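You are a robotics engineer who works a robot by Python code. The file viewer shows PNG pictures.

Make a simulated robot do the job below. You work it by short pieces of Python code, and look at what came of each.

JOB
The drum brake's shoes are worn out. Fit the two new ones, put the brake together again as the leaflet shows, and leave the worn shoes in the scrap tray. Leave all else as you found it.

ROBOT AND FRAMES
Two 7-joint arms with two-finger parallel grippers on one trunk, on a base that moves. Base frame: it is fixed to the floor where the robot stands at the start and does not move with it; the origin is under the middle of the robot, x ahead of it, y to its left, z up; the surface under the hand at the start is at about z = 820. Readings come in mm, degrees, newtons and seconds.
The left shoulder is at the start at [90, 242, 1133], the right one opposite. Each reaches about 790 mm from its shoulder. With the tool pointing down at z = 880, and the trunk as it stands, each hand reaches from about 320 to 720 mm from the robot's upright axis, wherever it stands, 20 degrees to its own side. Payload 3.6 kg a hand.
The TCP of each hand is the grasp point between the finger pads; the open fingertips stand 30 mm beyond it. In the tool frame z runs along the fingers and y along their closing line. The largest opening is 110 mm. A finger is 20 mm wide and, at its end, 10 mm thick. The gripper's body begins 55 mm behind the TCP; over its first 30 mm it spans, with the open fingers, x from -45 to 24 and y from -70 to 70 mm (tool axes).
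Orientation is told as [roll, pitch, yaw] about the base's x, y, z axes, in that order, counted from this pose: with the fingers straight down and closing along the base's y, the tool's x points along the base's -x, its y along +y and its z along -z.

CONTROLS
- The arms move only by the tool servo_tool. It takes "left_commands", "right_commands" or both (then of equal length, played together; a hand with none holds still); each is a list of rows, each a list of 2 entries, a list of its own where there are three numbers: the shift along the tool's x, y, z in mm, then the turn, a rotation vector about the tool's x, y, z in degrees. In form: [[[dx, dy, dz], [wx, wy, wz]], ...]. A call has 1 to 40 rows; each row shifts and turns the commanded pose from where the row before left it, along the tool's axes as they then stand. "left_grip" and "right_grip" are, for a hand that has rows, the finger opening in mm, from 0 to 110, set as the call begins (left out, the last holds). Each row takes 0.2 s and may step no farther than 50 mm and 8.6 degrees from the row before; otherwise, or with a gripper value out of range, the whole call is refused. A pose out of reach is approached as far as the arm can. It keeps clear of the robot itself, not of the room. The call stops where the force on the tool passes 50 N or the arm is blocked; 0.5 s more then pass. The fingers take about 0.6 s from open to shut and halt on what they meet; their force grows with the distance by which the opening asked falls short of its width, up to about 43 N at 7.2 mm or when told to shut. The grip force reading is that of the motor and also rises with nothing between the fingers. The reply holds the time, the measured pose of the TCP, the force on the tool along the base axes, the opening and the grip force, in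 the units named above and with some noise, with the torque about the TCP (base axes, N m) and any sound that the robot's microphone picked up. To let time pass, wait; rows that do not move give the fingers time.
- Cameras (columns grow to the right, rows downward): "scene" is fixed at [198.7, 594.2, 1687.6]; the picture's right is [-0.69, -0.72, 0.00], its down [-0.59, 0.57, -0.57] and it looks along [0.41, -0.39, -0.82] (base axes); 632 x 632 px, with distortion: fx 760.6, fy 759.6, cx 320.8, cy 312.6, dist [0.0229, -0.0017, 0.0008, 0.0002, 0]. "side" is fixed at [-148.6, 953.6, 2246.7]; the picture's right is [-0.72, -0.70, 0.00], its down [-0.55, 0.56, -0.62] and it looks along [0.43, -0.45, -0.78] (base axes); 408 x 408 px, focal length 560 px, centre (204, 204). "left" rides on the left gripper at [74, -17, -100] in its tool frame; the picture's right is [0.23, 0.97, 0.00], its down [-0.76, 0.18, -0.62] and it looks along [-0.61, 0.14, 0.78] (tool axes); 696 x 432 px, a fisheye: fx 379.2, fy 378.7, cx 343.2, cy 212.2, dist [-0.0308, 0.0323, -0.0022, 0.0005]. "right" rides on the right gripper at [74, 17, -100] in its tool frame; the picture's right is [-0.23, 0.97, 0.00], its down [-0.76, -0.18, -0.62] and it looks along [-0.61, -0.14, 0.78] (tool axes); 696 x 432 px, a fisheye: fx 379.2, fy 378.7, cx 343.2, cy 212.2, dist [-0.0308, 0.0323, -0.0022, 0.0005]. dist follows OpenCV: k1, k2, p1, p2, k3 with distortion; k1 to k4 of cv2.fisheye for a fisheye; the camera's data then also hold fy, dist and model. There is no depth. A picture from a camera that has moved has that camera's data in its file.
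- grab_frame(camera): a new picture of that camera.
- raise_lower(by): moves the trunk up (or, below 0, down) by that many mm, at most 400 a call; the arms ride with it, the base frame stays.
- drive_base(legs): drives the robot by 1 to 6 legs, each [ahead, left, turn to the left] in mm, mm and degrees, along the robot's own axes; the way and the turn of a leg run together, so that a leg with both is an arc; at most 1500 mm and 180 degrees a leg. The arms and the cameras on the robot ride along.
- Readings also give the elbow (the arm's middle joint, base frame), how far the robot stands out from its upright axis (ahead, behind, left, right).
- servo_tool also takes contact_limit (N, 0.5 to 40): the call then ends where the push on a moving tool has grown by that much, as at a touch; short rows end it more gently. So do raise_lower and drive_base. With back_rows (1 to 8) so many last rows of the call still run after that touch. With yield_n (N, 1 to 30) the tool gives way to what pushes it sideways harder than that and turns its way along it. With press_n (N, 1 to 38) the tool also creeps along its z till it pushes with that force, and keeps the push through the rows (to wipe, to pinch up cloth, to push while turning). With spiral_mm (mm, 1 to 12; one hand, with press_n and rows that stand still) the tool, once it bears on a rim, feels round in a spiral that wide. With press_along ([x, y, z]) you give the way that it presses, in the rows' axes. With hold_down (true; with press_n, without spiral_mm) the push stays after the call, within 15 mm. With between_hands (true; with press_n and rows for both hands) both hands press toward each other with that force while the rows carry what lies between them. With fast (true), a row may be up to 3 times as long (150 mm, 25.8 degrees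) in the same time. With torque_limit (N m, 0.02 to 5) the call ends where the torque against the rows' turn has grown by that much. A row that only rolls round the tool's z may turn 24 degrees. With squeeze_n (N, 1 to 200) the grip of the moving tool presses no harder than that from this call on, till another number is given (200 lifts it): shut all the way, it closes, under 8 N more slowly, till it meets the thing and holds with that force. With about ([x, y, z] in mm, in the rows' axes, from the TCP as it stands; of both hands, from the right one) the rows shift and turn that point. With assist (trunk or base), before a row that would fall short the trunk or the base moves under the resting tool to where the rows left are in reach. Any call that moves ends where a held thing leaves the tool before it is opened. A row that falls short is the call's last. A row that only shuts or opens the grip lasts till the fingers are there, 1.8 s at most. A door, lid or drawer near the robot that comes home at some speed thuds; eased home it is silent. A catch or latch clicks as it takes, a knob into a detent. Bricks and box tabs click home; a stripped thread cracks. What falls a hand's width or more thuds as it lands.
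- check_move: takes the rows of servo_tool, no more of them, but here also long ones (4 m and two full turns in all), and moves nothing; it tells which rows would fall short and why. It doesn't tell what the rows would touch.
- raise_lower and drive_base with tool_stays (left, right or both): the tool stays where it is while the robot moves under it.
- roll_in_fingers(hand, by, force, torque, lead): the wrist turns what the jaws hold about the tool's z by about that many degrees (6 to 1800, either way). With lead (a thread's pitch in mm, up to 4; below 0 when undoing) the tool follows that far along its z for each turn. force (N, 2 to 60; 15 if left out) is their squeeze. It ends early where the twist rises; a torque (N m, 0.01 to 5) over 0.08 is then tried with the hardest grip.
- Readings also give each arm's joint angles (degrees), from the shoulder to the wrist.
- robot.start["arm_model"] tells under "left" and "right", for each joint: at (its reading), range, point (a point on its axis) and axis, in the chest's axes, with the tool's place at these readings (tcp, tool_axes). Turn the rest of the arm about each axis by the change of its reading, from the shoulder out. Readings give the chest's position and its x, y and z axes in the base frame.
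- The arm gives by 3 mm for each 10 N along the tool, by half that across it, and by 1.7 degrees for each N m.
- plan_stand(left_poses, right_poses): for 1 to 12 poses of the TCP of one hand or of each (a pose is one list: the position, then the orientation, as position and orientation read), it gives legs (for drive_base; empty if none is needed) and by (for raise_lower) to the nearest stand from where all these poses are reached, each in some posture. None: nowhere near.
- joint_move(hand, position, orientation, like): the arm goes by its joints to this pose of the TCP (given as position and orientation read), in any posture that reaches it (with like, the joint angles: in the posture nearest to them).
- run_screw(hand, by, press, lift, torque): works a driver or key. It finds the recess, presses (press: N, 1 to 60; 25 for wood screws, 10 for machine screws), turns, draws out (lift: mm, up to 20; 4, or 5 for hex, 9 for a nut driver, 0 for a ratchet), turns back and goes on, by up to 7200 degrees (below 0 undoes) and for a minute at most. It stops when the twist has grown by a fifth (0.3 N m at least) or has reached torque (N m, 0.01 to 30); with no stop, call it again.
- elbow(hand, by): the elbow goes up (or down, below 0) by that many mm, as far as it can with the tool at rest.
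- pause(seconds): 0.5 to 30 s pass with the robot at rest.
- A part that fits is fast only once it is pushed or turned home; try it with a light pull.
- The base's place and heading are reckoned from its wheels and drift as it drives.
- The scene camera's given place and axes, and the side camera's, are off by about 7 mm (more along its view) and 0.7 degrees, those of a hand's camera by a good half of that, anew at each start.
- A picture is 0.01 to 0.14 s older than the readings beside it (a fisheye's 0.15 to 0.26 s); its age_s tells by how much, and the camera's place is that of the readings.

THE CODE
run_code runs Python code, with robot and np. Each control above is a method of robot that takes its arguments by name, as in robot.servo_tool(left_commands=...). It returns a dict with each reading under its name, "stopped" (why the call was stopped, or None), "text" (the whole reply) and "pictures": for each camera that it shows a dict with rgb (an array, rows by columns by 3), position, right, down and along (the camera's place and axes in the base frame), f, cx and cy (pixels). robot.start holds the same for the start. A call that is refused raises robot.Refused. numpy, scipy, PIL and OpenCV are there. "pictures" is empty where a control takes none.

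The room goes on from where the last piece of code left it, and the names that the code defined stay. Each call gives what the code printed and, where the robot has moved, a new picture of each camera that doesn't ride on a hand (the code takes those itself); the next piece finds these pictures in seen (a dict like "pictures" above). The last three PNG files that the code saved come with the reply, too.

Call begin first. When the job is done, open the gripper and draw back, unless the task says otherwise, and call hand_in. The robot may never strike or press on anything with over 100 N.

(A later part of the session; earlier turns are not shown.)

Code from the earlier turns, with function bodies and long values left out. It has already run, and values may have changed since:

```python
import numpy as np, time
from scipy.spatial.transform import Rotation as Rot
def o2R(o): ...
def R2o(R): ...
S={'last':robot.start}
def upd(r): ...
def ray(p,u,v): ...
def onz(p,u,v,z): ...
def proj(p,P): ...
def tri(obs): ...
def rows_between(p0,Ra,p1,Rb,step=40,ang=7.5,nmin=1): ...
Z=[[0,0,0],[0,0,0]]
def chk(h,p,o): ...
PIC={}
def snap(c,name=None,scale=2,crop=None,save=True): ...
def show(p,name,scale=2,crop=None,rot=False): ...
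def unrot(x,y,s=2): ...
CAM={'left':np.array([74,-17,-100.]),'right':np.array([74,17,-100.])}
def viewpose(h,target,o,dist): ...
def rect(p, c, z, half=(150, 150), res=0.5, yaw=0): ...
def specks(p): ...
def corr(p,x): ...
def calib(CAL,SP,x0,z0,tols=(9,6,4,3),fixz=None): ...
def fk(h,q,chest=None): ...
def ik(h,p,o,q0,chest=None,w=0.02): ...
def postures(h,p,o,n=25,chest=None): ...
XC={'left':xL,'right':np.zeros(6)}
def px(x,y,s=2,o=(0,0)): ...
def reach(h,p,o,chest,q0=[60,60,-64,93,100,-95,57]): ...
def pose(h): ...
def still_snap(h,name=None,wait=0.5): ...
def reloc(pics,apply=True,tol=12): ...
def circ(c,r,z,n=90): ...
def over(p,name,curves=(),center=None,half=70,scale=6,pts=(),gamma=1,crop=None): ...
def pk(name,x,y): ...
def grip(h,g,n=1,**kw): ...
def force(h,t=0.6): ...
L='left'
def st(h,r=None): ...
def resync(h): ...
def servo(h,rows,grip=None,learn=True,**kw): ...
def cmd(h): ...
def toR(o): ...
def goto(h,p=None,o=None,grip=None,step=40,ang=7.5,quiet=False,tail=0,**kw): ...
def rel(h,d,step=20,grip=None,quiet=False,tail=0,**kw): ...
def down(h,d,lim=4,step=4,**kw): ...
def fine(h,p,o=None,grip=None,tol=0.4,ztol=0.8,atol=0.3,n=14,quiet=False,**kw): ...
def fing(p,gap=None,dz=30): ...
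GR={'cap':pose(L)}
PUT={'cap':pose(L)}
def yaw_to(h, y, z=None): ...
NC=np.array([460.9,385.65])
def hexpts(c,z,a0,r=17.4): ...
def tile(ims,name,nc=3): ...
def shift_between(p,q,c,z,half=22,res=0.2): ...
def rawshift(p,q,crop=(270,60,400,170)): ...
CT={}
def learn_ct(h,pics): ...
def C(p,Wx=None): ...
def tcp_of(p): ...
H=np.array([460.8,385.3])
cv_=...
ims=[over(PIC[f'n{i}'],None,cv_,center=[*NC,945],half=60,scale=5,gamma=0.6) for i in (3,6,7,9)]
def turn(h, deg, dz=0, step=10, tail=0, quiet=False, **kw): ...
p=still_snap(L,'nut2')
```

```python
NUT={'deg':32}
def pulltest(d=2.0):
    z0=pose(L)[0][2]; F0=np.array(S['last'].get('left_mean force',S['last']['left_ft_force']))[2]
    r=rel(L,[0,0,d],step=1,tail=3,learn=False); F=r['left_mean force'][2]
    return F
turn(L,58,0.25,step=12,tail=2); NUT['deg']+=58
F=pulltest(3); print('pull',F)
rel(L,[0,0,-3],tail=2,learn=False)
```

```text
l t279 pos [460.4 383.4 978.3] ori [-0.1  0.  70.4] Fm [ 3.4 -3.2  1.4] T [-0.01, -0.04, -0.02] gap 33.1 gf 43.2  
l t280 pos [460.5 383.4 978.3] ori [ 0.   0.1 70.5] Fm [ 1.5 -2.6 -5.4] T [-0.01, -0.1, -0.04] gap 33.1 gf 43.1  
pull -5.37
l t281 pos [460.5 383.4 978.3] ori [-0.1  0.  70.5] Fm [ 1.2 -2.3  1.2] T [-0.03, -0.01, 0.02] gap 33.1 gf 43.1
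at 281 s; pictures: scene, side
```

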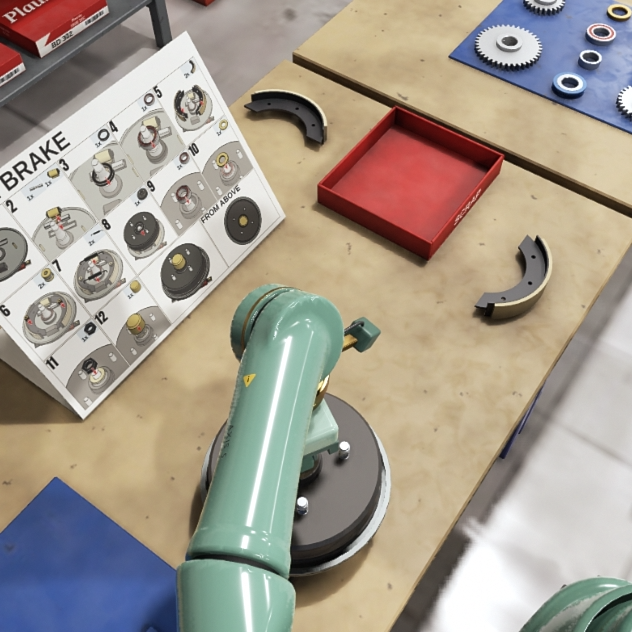

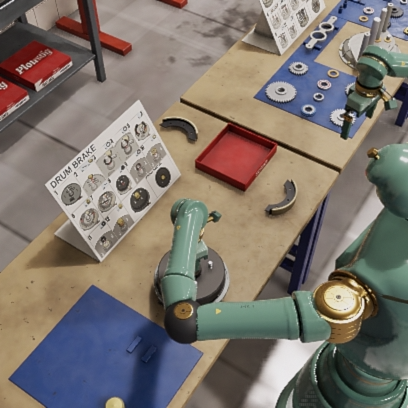

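```python
def stroke():
    servo(L,[Z]*2,46); turn(L,-180,0,step=20,tail=1,quiet=True); servo(L,[Z]*4,0)
    r=turn(L,180,0.75,step=15,tail=2); NUT['deg']+=180
    if r['stopped']: return 'stop'
    F=pulltest(3); print('deg',NUT['deg'],'pull',F)
    if F>-2.0: return 'free'
    rel(L,[0,0,-3],tail=1,learn=False,quiet=True)
for i in range(3):
    s=stroke()
    if s: print(s); break
p=still_snap(L,'nut3'); over(p,'a',[],crop=(240,60,440,220),scale=5,gamma=0.6)
```

```text
l t288 pos [461.4 384.1 979.1] ori [-0.1  0.1 70.6] Fm [ 1.7 -2.3 -0.1] T [-0.03, 0.0, 0.01] gap 33.6 gf 43.0  
l t290 pos [461.4 384.1 979.1] ori [-0.1  0.1 70.7] Fm [ 2.7 -4.1 -4.4] T [-0.03, -0.1, -0.02] gap 33.6 gf 42.8  
deg 270 pull -4.45
l t298 pos [460.7 385.4 981.1] ori [-0.2  0.3 70.5] Fm [-0.5 -3.4  1.2] T [-0.01, 0.0, -0.01] gap 33.2 gf 43.1  
l t299 pos [460.7 385.4 981.2] ori [-0.2  0.3 70.5] Fm [ 0.8 -2.6 -6. ] T [-0.04, -0.04, 0.03] gap 33.2 gf 43.0  
deg 450 pull -6.01
l t307 pos [460.4 385.1 981.4] ori [-0.1 -0.3 70.8] Fm [5.1 1.3 1.6] T [0.02, -0.06, -0.03] gap 33.3 gf 43.2  
l t308 pos [460.4 385.1 981.5] ori [ 0.  -0.2 70.8] Fm [ 3.9 -1.6 -7.7] T [-0.04, -0.14, -0.02] gap 33.3 gf 42.5  
deg 630 pull -7.74
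at 309 s; pictures: scene, side, a.png
```

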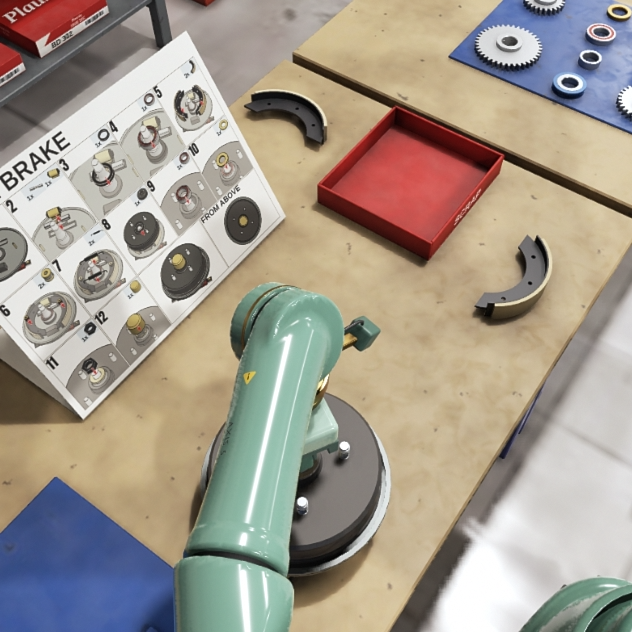

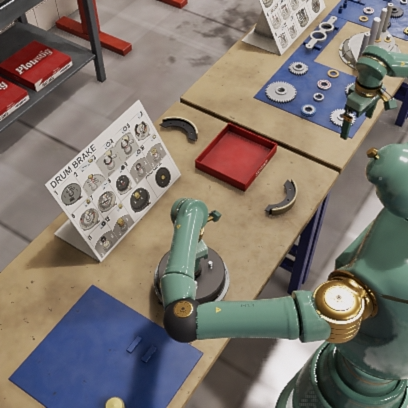

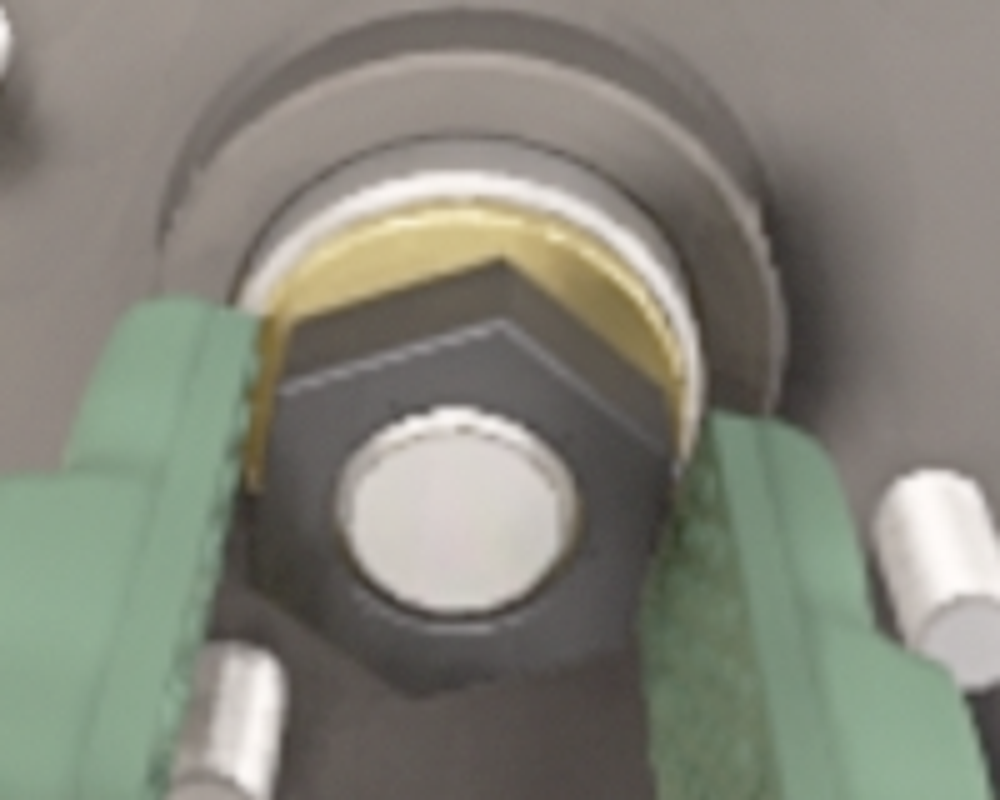

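```python
for i in range(8):
    s=stroke()
    if s: print(s); break
p=still_snap(L,'nut3'); over(p,'a',[],crop=(240,60,440,220),scale=5,gamma=0.6)
```

```text
l t317 pos [461.  384.9 980.9] ori [-0.2 -0.1 70.4] Fm [3.7 0.2 0.2] T [-0.03, -0.09, -0.05] gap 33.2 gf 42.8  
l t318 pos [461.  384.9 980.9] ori [-0.1 -0.1 70.3] Fm [ 3.1 -1.5 -8.8] T [-0.04, -0.16, 0.02] gap 33.2 gf 43.3  
deg 810 pull -8.75
l t326 pos [462.2 384.8 982.4] ori [-0.1  0.  70.5] Fm [-0.9  0.2 -1. ] T [-0.01, -0.01, 0.06] gap 33.3 gf 42.8  
l t327 pos [462.2 384.8 982.4] ori [ 0.   0.2 70.5] Fm [-0.5 -2.1 -8.2] T [-0.07, -0.11, 0.05] gap 33.3 gf 42.3  
deg 990 pull -8.23
l t336 pos [461.4 386.1 984.5] ori [-0.2  0.1 70.4] Fm [ 0.5 -1.7  1.1] T [-0.02, -0.1, -0.04] gap 33.4 gf 43.1  
l t337 pos [461.4 386.1 984.5] ori [-0.2  0.1 70.3] Fm [ 3.2 -1.2 -7.2] T [-0.03, -0.18, 0.04] gap 33.4 gf 42.8  
deg 1170 pull -7.25
l t345 pos [459.5 384.7 986.5] ori [-0.   0.2 70.8] Fm [ 1.2 -4.6 -0.9] T [-0.12, 0.27, -0.06] gap 33.4 gf 42.8  
l t346 pos [459.5 384.7 986.5] ori [ 0.   0.2 70.9] Fm [ 1.5 -5.3 -5.5] T [-0.09, 0.12, 0.01] gap 33.4 gf 43.4  
deg 1350 pull -5.53
l t355 pos [461.8 384.7 988.7] ori [ 0.   0.  70.4] Fm [ 1.2 -1.9 -0.8] T [-0.05, -0.03, -0.04] gap 33.0 gf 43.0  
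l t356 pos [460.2 386.  989.6] ori [ 0.   0.  70.3] Fm [ 0.3 -1.3 -0.8] T [-0.06, 0.0, 0.0] gap 33.0 gf 42.2  
deg 1530 pull -0.78
free
at 357 s; pictures: scene, side, a.png
```

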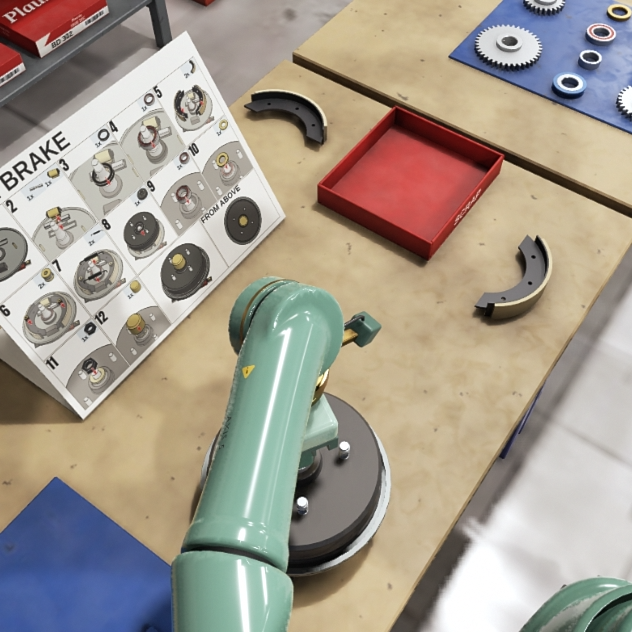

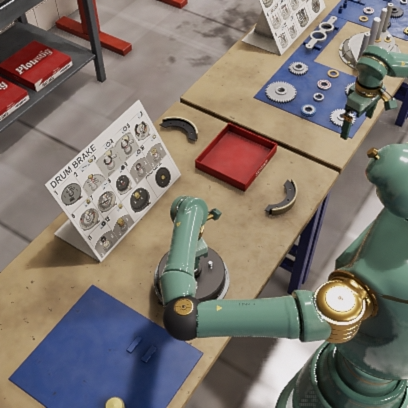

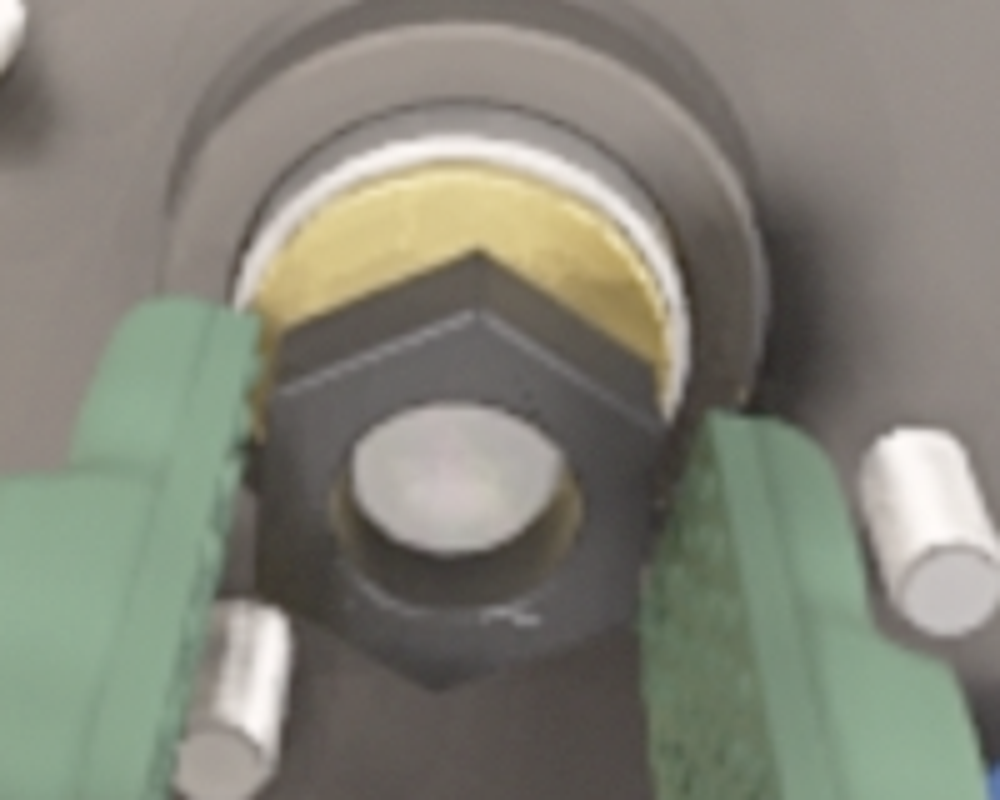

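```python
GR['nut']=pose(L); print(cmd(L)[0])
rel(L,[0,0,20],step=4); p=still_snap(L,'nut4')
goto(L,[*H,1030],step=20,quiet=True)
goto(L,[350,695,1030],[0,0,11],step=30)
goto(L,[350,695,875],step=30)
r=down(L,25,3,2); force(L)
p=still_snap(L,'x'); show(p,'a',2); show(PIC['nut4'],'b',4,crop=(220,40,460,240))
```

```text
[460.77 385.38 987.01]
l t358 pos [ 461.1  386.6 1011.2] ori [ 0.1 -0.1 70.3] F [-0.5 -0.8 -0.7] T [0.0, 0.02, 0.0] gap 33.0 gf 43.6  
l t362 pos [ 351.2  696.3 1034.6] ori [-0.2  0.2 10.9] F [ 1.  -0.3  0. ] T [0.02, -0.02, 0.01] gap 33.0 gf 42.8  
l t364 pos [350.  695.7 876.6] ori [-0.3  0.2 10.9] F [ 0.6 -0.5 -1. ] T [-0.02, -0.01, 0.04] gap 33.0 gf 43.0  
l t366 pos [349.4 695.6 861.1] ori [-0.2  0.2 10.9] F [-0.1 -0.5  0.7] T [0.06, 0.03, -0.01] gap 33.0 gf 43.1 STOP: stopped in row 10 (left hand): the force on the tool changed by as much as was asked; the  
l t367 pos [349.4 695.6 861.1] ori [-0.2  0.2 10.9] Fm [-0.  -0.4  1.1] T [0.0, -0.02, 0.0] gap 33.0 gf 42.5
at 367 s; pictures: scene, side, a.png, b.png
```

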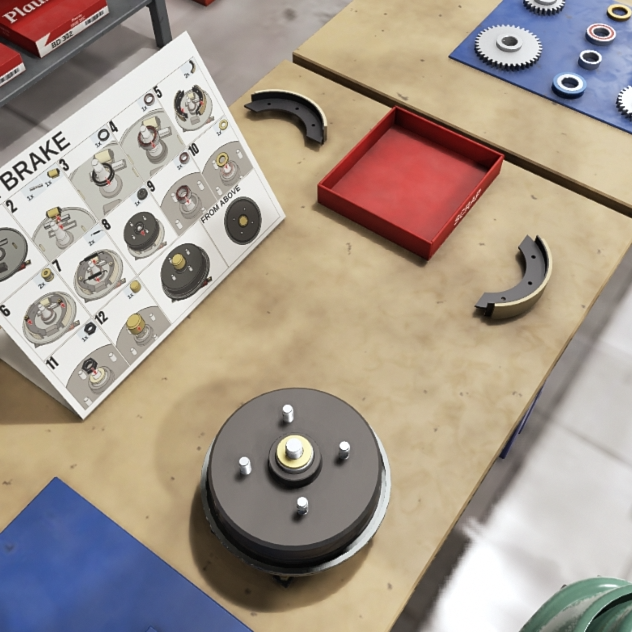

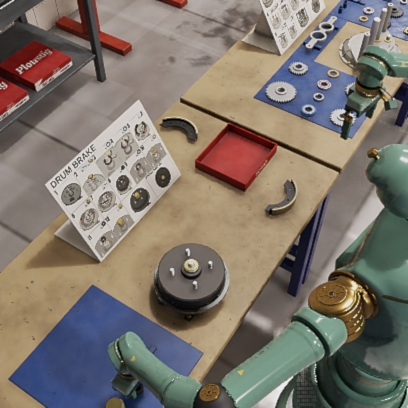

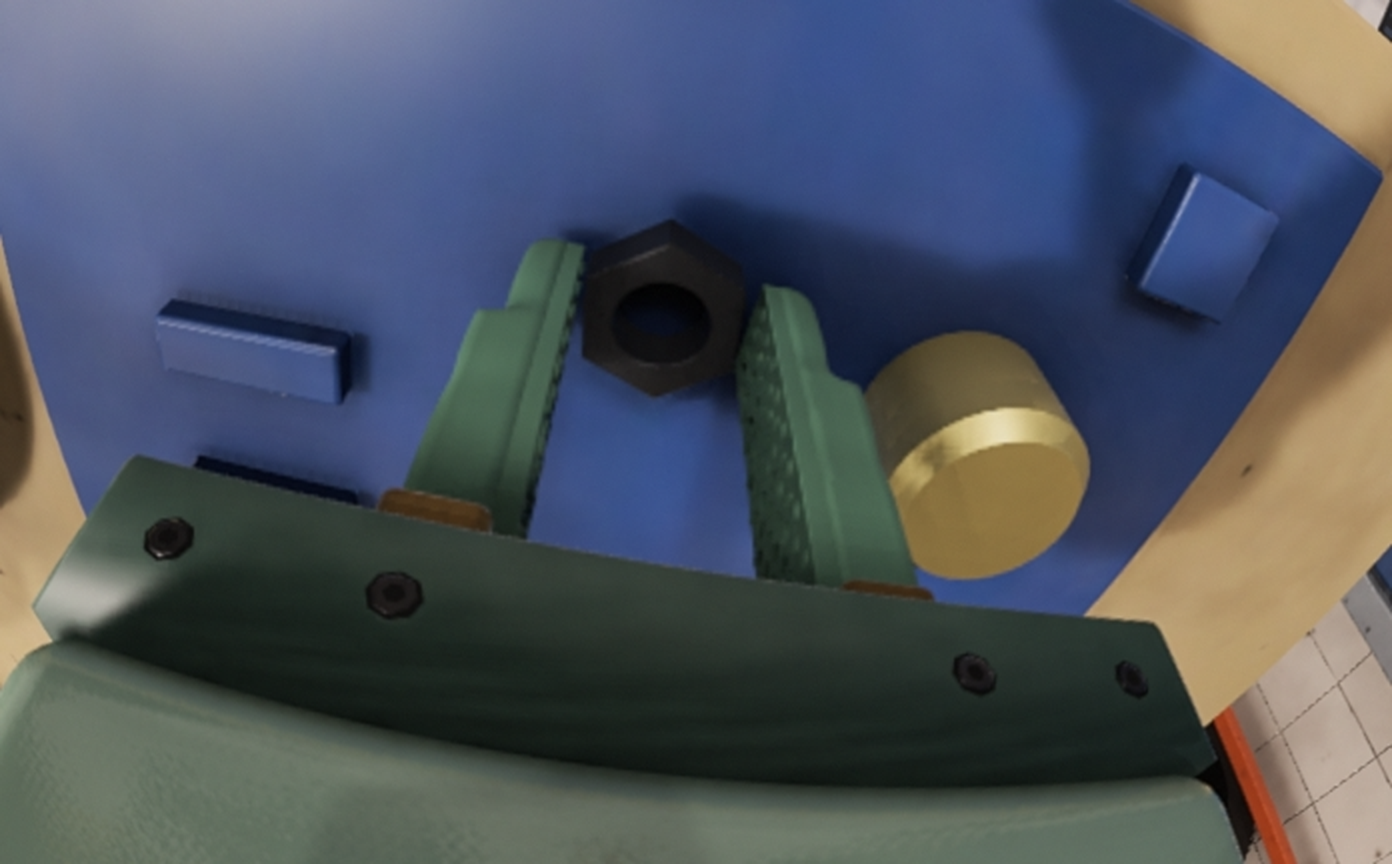

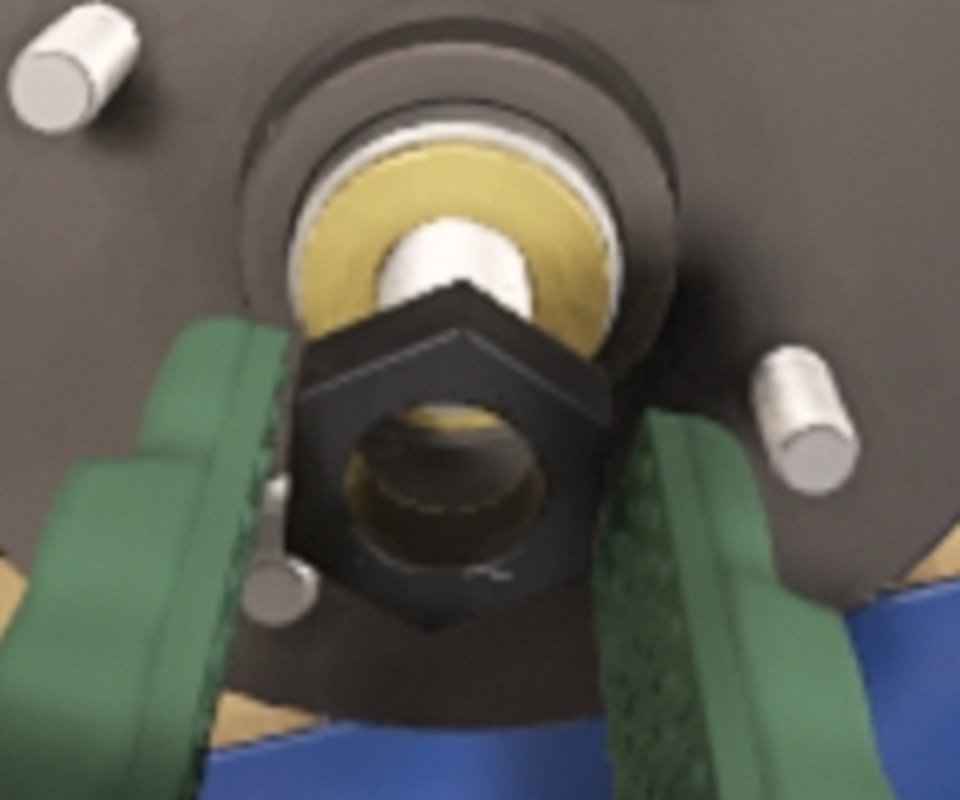

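```python
PUT['nut']=pose(L)
grip(L,48,n=3); resync(L); rel(L,[0,0,50],step=15,quiet=True); p=still_snap(L,'nutmat')
goto(L,[350,695,1030],quiet=True)
goto(L,[*H,1030],[0,0,11],grip=80,quiet=True)
goto(L,[H[0]-12,H[1],1000],[0,-18,11]); still_snap(L,'w0')
goto(L,[*H,1000],[0,0,11],grip=80); still_snap(L,'w1')
goto(L,[*H,984],grip=26,step=8,contact_limit=4)
r=down(L,15,3,1.5); force(L); p=still_snap(L,'w2'); print(tcp_of(p))
cv_=[circ(H,18,944.2),circ(H,18,941),circ(H,20,940.5),circ(H,20,932.4),circ(H,9,944.2),circ(H,8,959)]
tile([over(PIC[n],None,cv_,center=[*H,945],half=60,scale=5,gamma=0.8) for n in ('w0','w1','w2')],'a',2)
```

```text
l t368 pos [349.8 695.7 860.6] ori [-0.2  0.2 10.9] Fm [-0.2 -0.2  0.4] T [0.0, 0.06, 0.02] gap 48.0 gf 0.1  
l t375 pos [448.6 384.8 998.7] ori [ -0.2 -18.1  11. ] F [-0.8  0.1  0.1] T [-0.02, -0.03, 0.0] gap 80.3 gf 0.1  
l t377 pos [461.4 386.  999. ] ori [ 0.2  0.1 10.9] F [0.5 0.1 0.3] T [-0.01, 0.04, 0.0] gap 80.3 gf 0.1  
l t378 pos [460.5 383.6 982.6] ori [ 0.2  0.1 11. ] F [0.8 0.9 0. ] T [0.0, 0.01, -0.01] gap 26.1 gf 0.1  
l t380 pos [461.3 385.5 975. ] ori [ 0.2  0.  11. ] F [-0.7 -0.2  2.7] T [-0.02, -0.01, 0.0] gap 26.0 gf 0.1 STOP: stopped in row 9 (left hand): the force on the tool changed by as much as was asked; the c 
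l t381 pos [461.3 385.5 975. ] ori [ 0.2  0.  11. ] Fm [-0.3  0.5  1.6] T [-0.02, 0.02, 0.02] gap 26.0 gf 0.1  
[461.24 386.16 975.43]
at 382 s; pictures: scene, side, a.png
```

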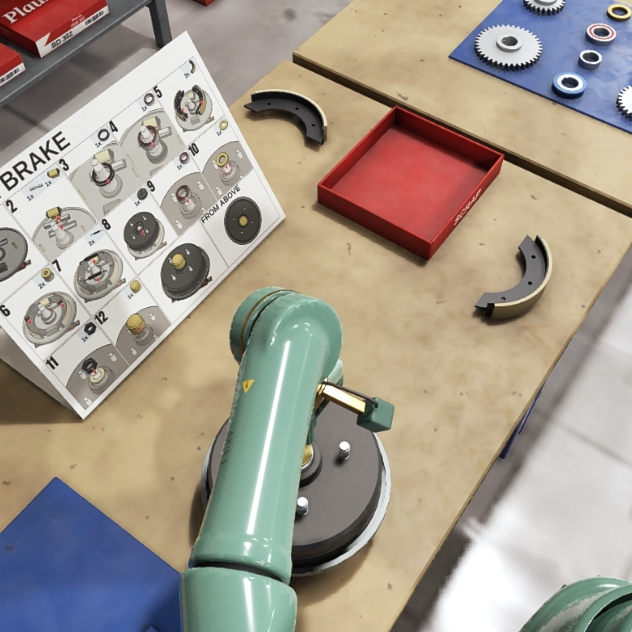

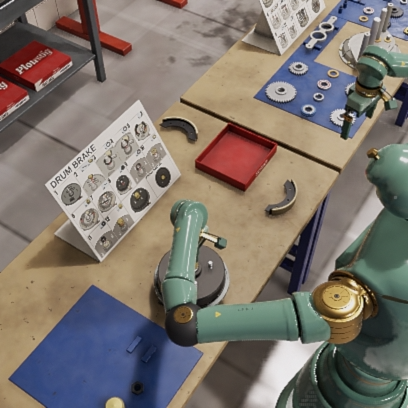

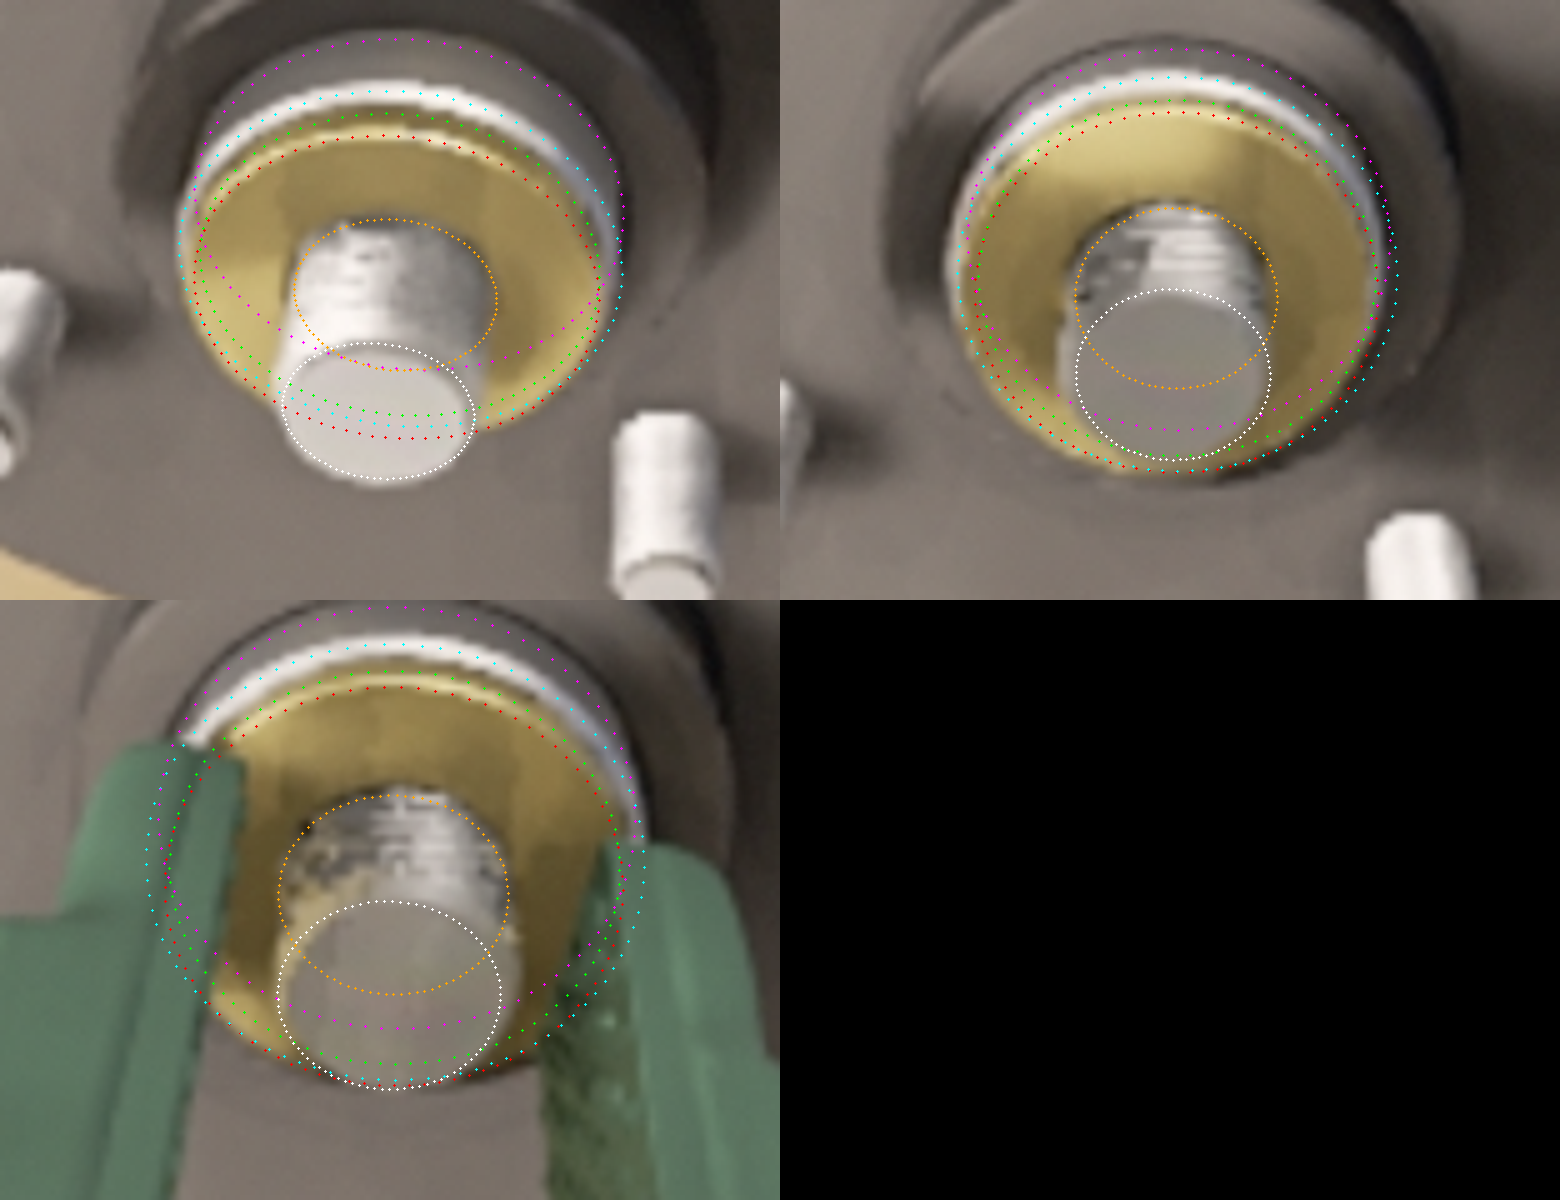

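```python
rel(L,[0,0,1.5],learn=False); grip(L,46,n=3); rel(L,[0,0,-4],step=1,learn=False,tail=2); p=still_snap(L); print(tcp_of(p))
grip(L,0,n=5); force(L)
p=still_snap(L,'w3'); over(p,'a',[],crop=(240,60,440,220),scale=5,gamma=0.8)
```

```text
l t382 pos [462.3 384.8 975.7] ori [ 0.2  0.  11. ] F [-0.4  0.7 -0.3] T [-0.01, -0.01, 0.0] gap 26.1 gf 0.1  
l t383 pos [461.9 384.7 975.9] ori [ 0.2  0.1 11. ] Fm [-0.1 -0.  -0.1] T [-0.01, 0.01, -0.01] gap 46.5 gf 0.0  
l t384 pos [459.9 385.4 971.6] ori [ 0.2  0.1 11. ] Fm [ 0.2 -0.  -0.2] T [0.02, -0.04, -0.03] gap 46.5 gf 0.0  
[460.3  385.45 972.77]
l t386 pos [461.  383.6 971.5] ori [ 0.2  0.1 11. ] Fm [-0.4 -0.1  1. ] T [-0.02, 0.04, -0.02] gap 35.4 gf 43.3  
l t387 pos [461.  383.6 971.5] ori [ 0.2  0.1 11. ] Fm [-0.6 -0.2  1.4] T [-0.03, 0.03, -0.04] gap 35.4 gf 43.3
at 387 s; pictures: scene, side, a.png
```

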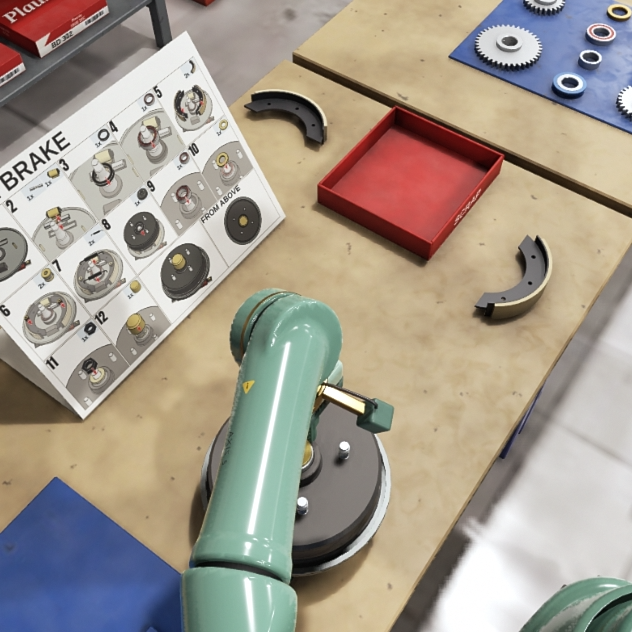

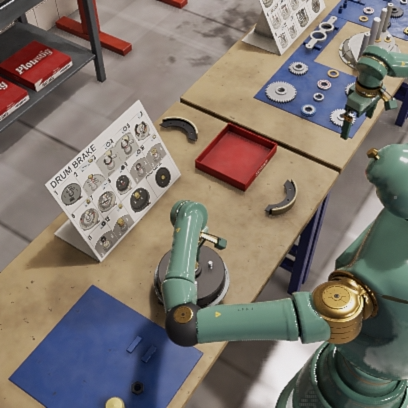

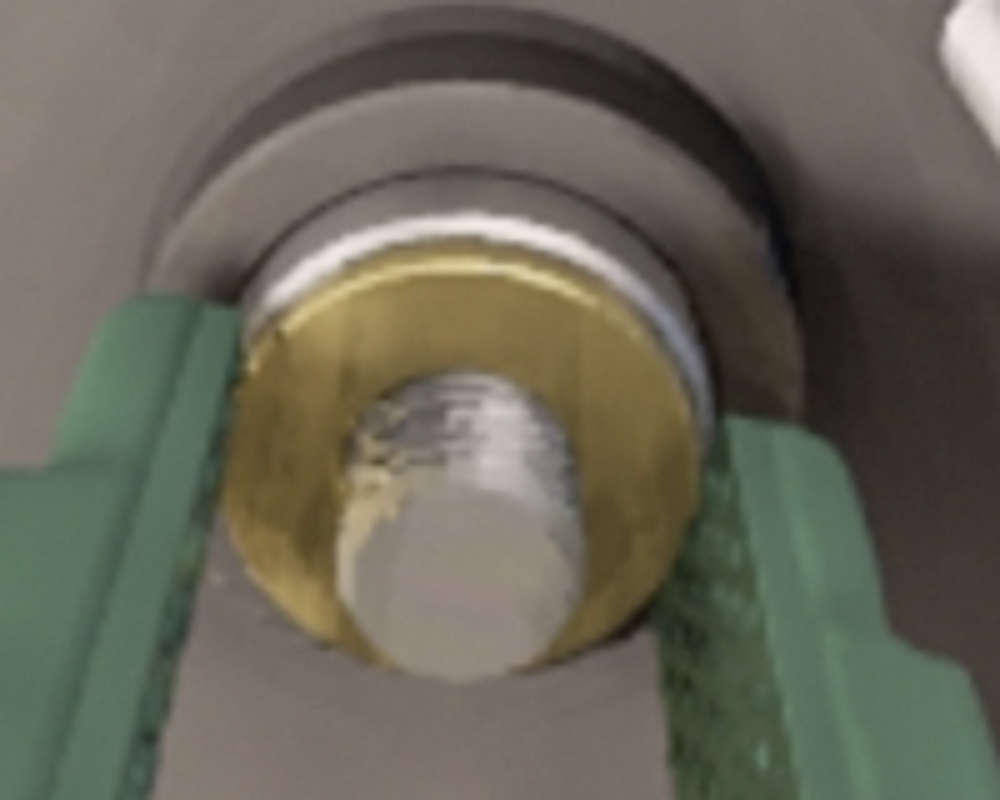

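```python
GR['washer']=pose(L)
for i in range(3):
    r=rel(L,[0,0,8],step=2,contact_limit=8)
    if r['stopped']: break
p=still_snap(L,'w4'); over(p,'a',[],crop=(240,40,440,220),scale=5,gamma=0.8)
```

```text
l t389 pos [461.3 385.8 979.1] ori [ 0.2  0.1 11. ] F [ 0.6 -1.  -0.9] T [0.01, 0.03, -0.05] gap 35.4 gf 43.8  
l t390 pos [462.  386.3 987.1] ori [ 0.2  0.1 11. ] F [0.1 0.2 0.1] T [0.03, -0.02, 0.0] gap 35.4 gf 42.9  
l t391 pos [459.8 385.8 995.7] ori [ 0.2  0.1 11. ] F [-0.5 -0.1  0.5] T [0.0, -0.02, 0.02] gap 35.4 gf 43.3
at 391 s; pictures: scene, side, a.png
```

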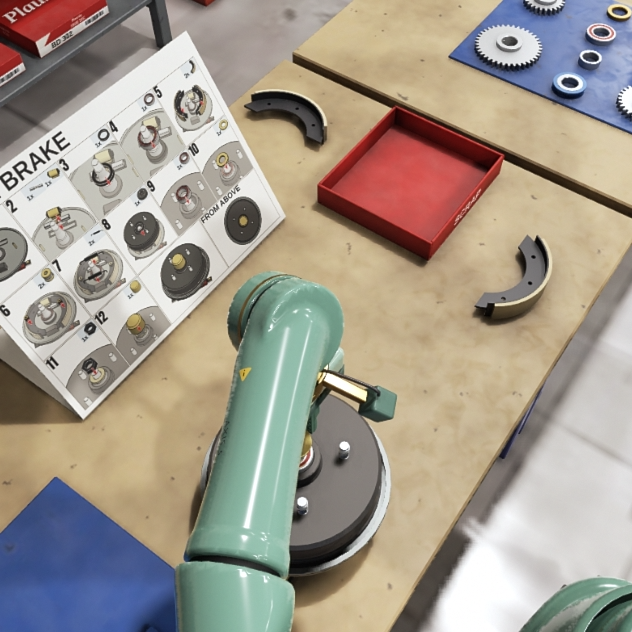

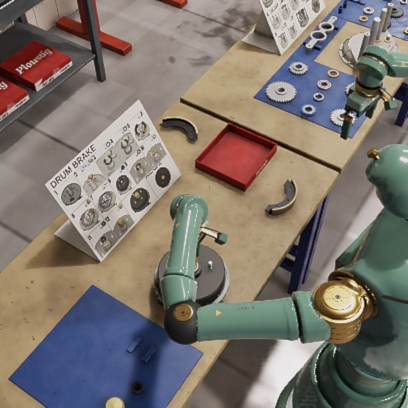

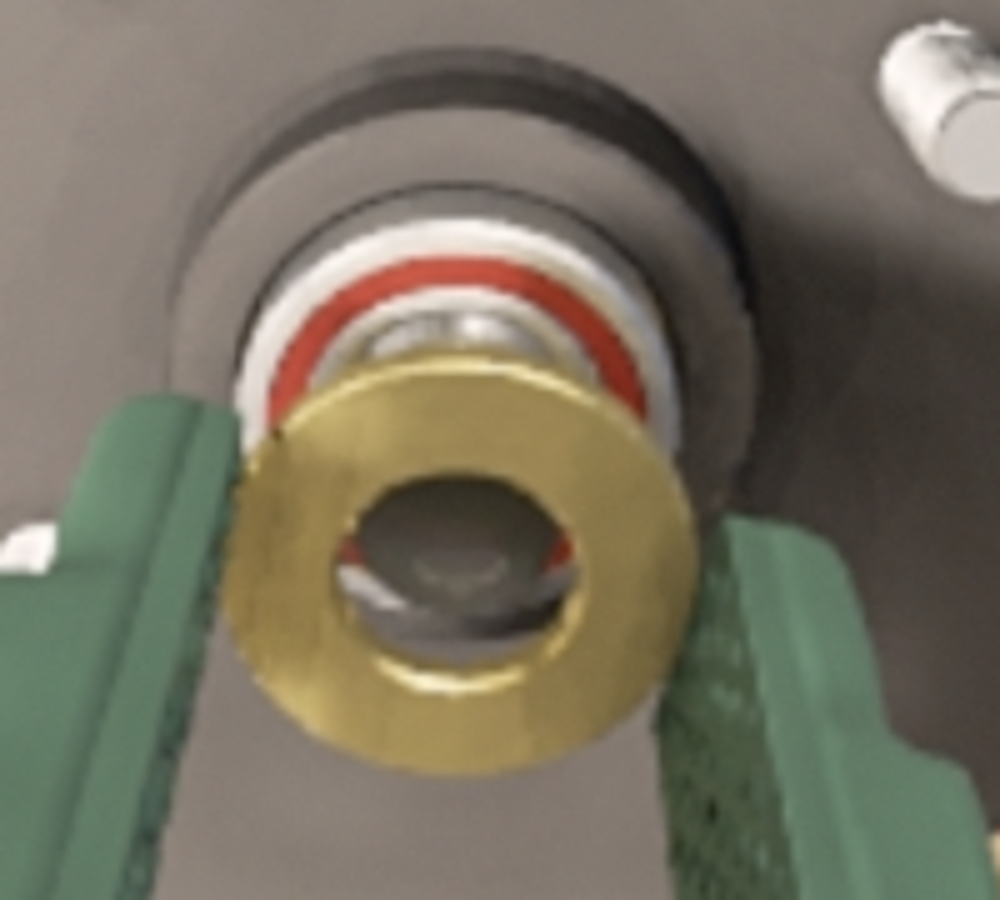

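```python
def put(name,xy,zc,open_,o=[0,0,11],zhi=1030,lim=3):
    p=cmd(L)[0]; goto(L,[p[0],p[1],zhi],step=20,quiet=True)
    goto(L,[*xy,zhi],o,step=30,quiet=True); goto(L,[*xy,zc+14],step=30,quiet=True)
    r=down(L,22,lim,2); force(L)
    if not r['stopped']: print('no contact!'); return False
    p=still_snap(L,name+'_put'); PUT[name]=(tcp_of(p),p['R'])
    grip(L,open_,n=3); resync(L); rel(L,[0,0,45],step=15,quiet=True); still_snap(L,name+'_mat')
    goto(L,[*xy,zhi],quiet=True); return True
if put('washer',(425,745),855,50):
    goto(L,[*H,1030],[0,0,11],grip=54,quiet=True); goto(L,[*H,985],step=20)
    p=still_snap(L,'b0')
    goto(L,[*H,965],step=4,contact_limit=4); grip(L,0,n=5); force(L); p=still_snap(L,'b1')
    tile([over(PIC[n],None,[],crop=(240,40,440,220),scale=4) for n in ('washer_mat','b0','b1')],'a',2)
```

```text
l t399 pos [427.5 746.  855.8] ori [ 0.2  0.1 11. ] F [ 0.2 -0.9  1.1] T [0.01, 0.0, 0.0] gap 35.4 gf 42.8 STOP: stopped in row 9 (left hand): the force on the tool changed by as much as was asked; the c 
l t400 pos [427.5 746.  855.7] ori [ 0.2  0.1 11. ] Fm [-0.1 -0.2  1.2] T [-0.01, 0.01, 0.01] gap 35.4 gf 43.1  
l t401 pos [425.6 745.  856.3] ori [ 0.2  0.1 11. ] Fm [-0.  -0.2  0.1] T [0.01, -0.03, 0.0] gap 50.7 gf 0.0  
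l t408 pos [461.9 384.8 986.2] ori [-0.1 -0.1 11.1] F [ 0.8 -0.1  1.2] T [0.01, -0.01, -0.03] gap 53.5 gf 0.1  
l t410 pos [462.4 384.1 965.4] ori [-0.1 -0.1 11.1] F [ 1.1 -0.2  0.5] T [0.0, 0.01, 0.0] gap 53.5 gf 0.0  
l t411 pos [462.  384.8 965.1] ori [ 0.  -0.1 11.1] Fm [0.3 1.6 0.8] T [0.01, -0.01, -0.02] gap 38.6 gf 42.6  
l t412 pos [462.  384.8 965.1] ori [ 0.  -0.1 11.1] Fm [0.7 2.7 1.6] T [0.04, 0.0, -0.01] gap 38.6 gf 42.7
at 413 s; pictures: scene, side, a.png
```

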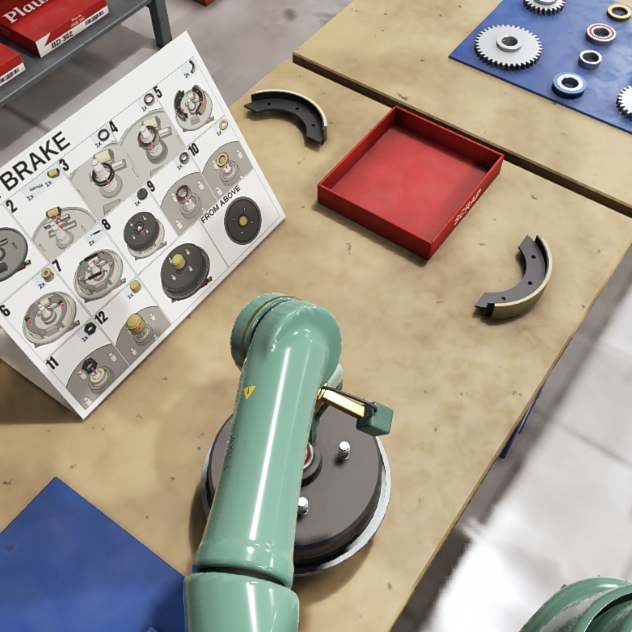

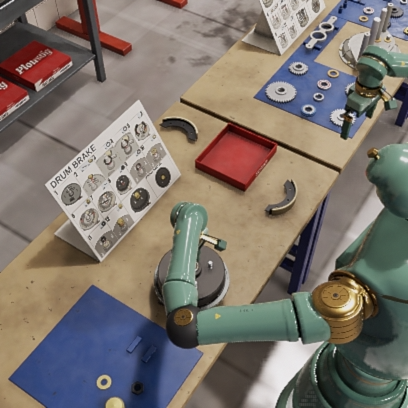

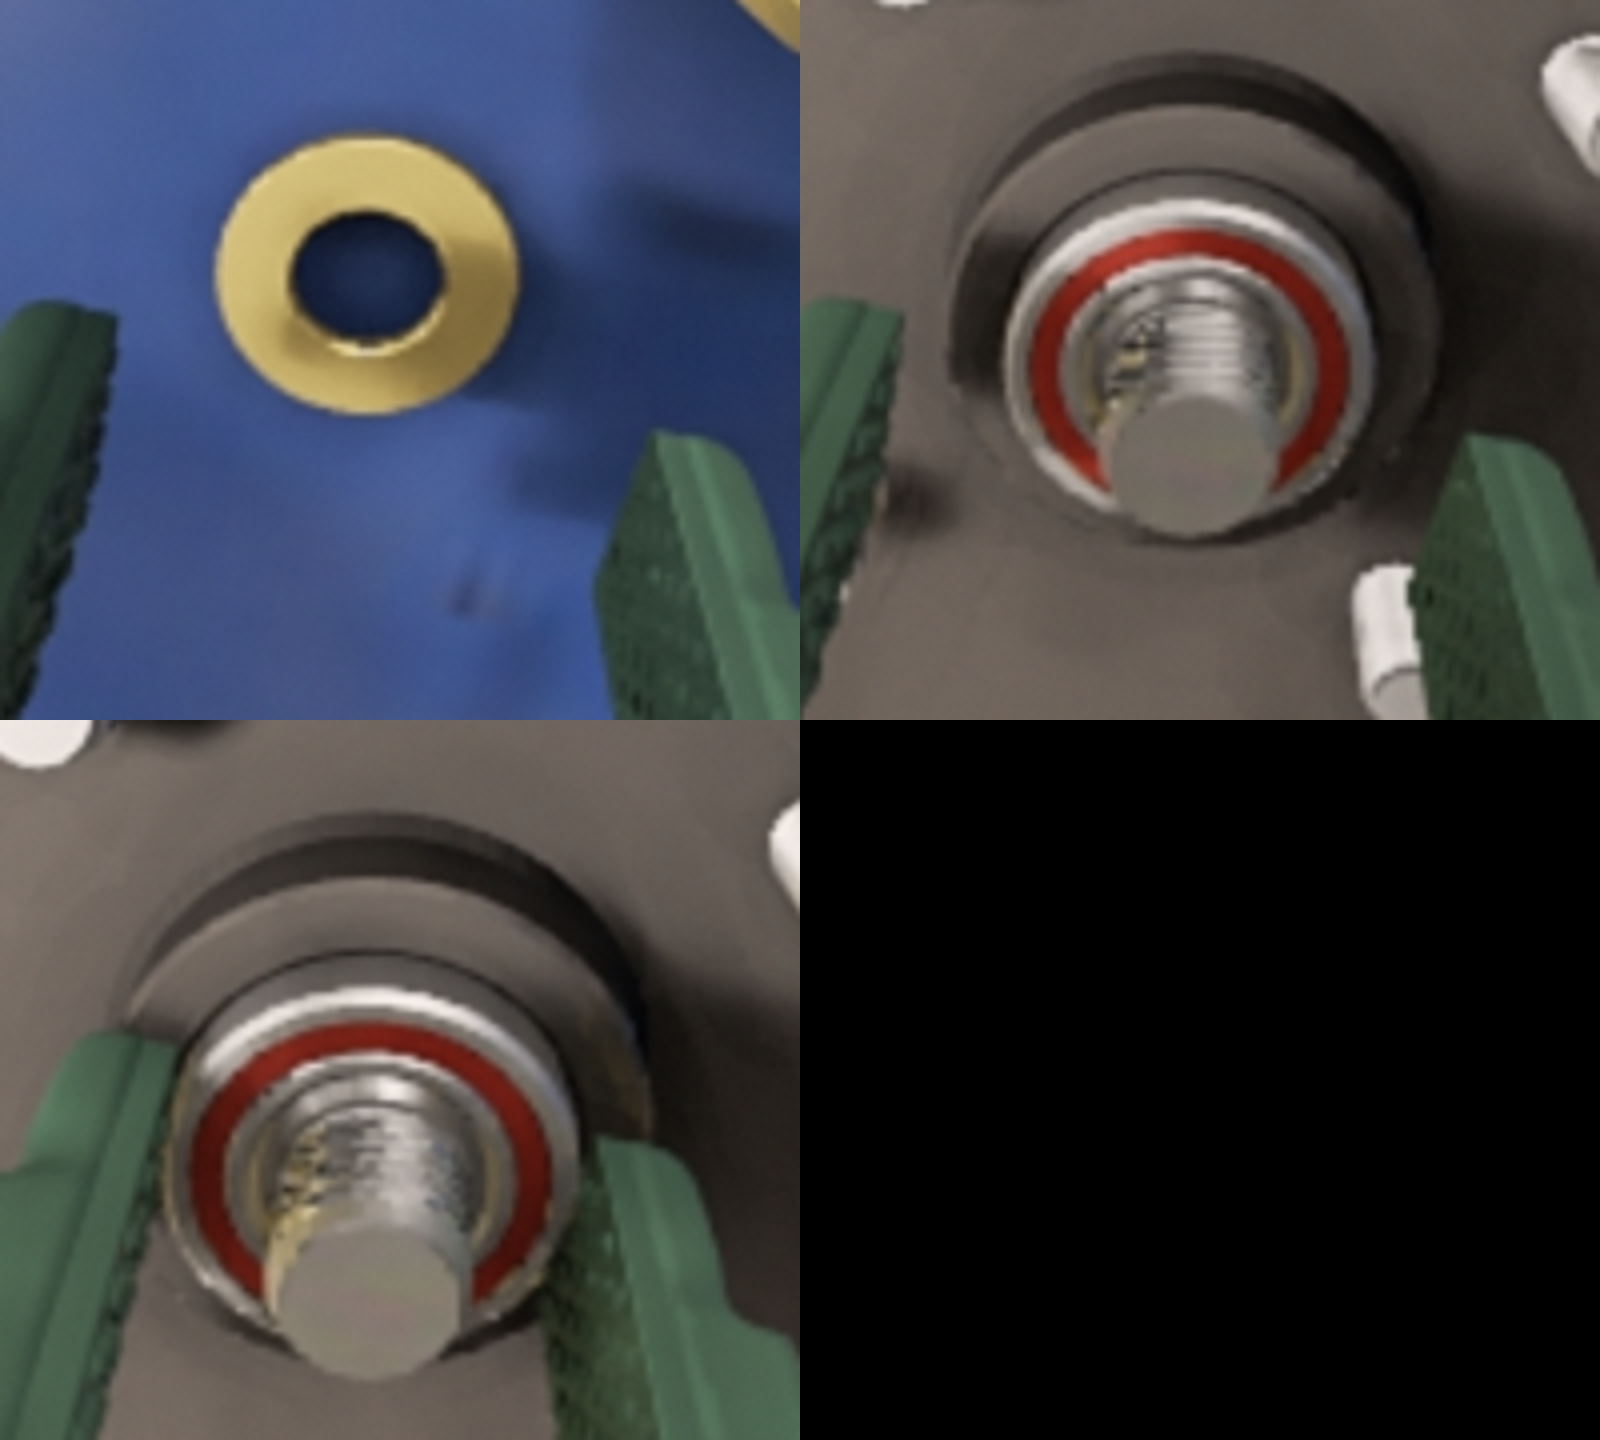

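```python
GR['bearing']=(tcp_of(PIC['b1']),PIC['b1']['R'])
ok=True
for d in (3,4,8,10,15):
    r=rel(L,[0,0,d],step=2,contact_limit=15,tail=1)
    if r['stopped']: ok=False; break
p=still_snap(L,'b2'); over(p,'a',[],crop=(240,20,440,220),scale=5)
```

```text
l t413 pos [463.3 385.4 966.5] ori [ 0.  -0.2 11.1] F [ 2.8  1.1 -1. ] T [0.0, -0.09, -0.01] gap 38.6 gf 42.7  
l t414 pos [462.7 384.7 971. ] ori [ 0.  -0.1 11.1] F [ 0.9  1.4 -1.7] T [0.05, -0.04, 0.01] gap 38.6 gf 42.9  
l t415 pos [460.7 384.5 978.4] ori [ 0.  -0.1 11.1] F [-0.3  0.  -0.1] T [0.03, -0.03, -0.01] gap 38.6 gf 42.8  
l t417 pos [461.3 384.3 991.1] ori [ 0.  -0.1 11.1] F [-0.1 -0.6 -0.4] T [0.02, 0.0, 0.03] gap 38.6 gf 42.4  
l t419 pos [ 460.5  384.9 1004.4] ori [ 0.  -0.1 11.1] F [-0.7 -0.3 -1.1] T [-0.02, -0.02, 0.03] gap 38.6 gf 42.4
at 419 s; pictures: scene, side, a.png
```

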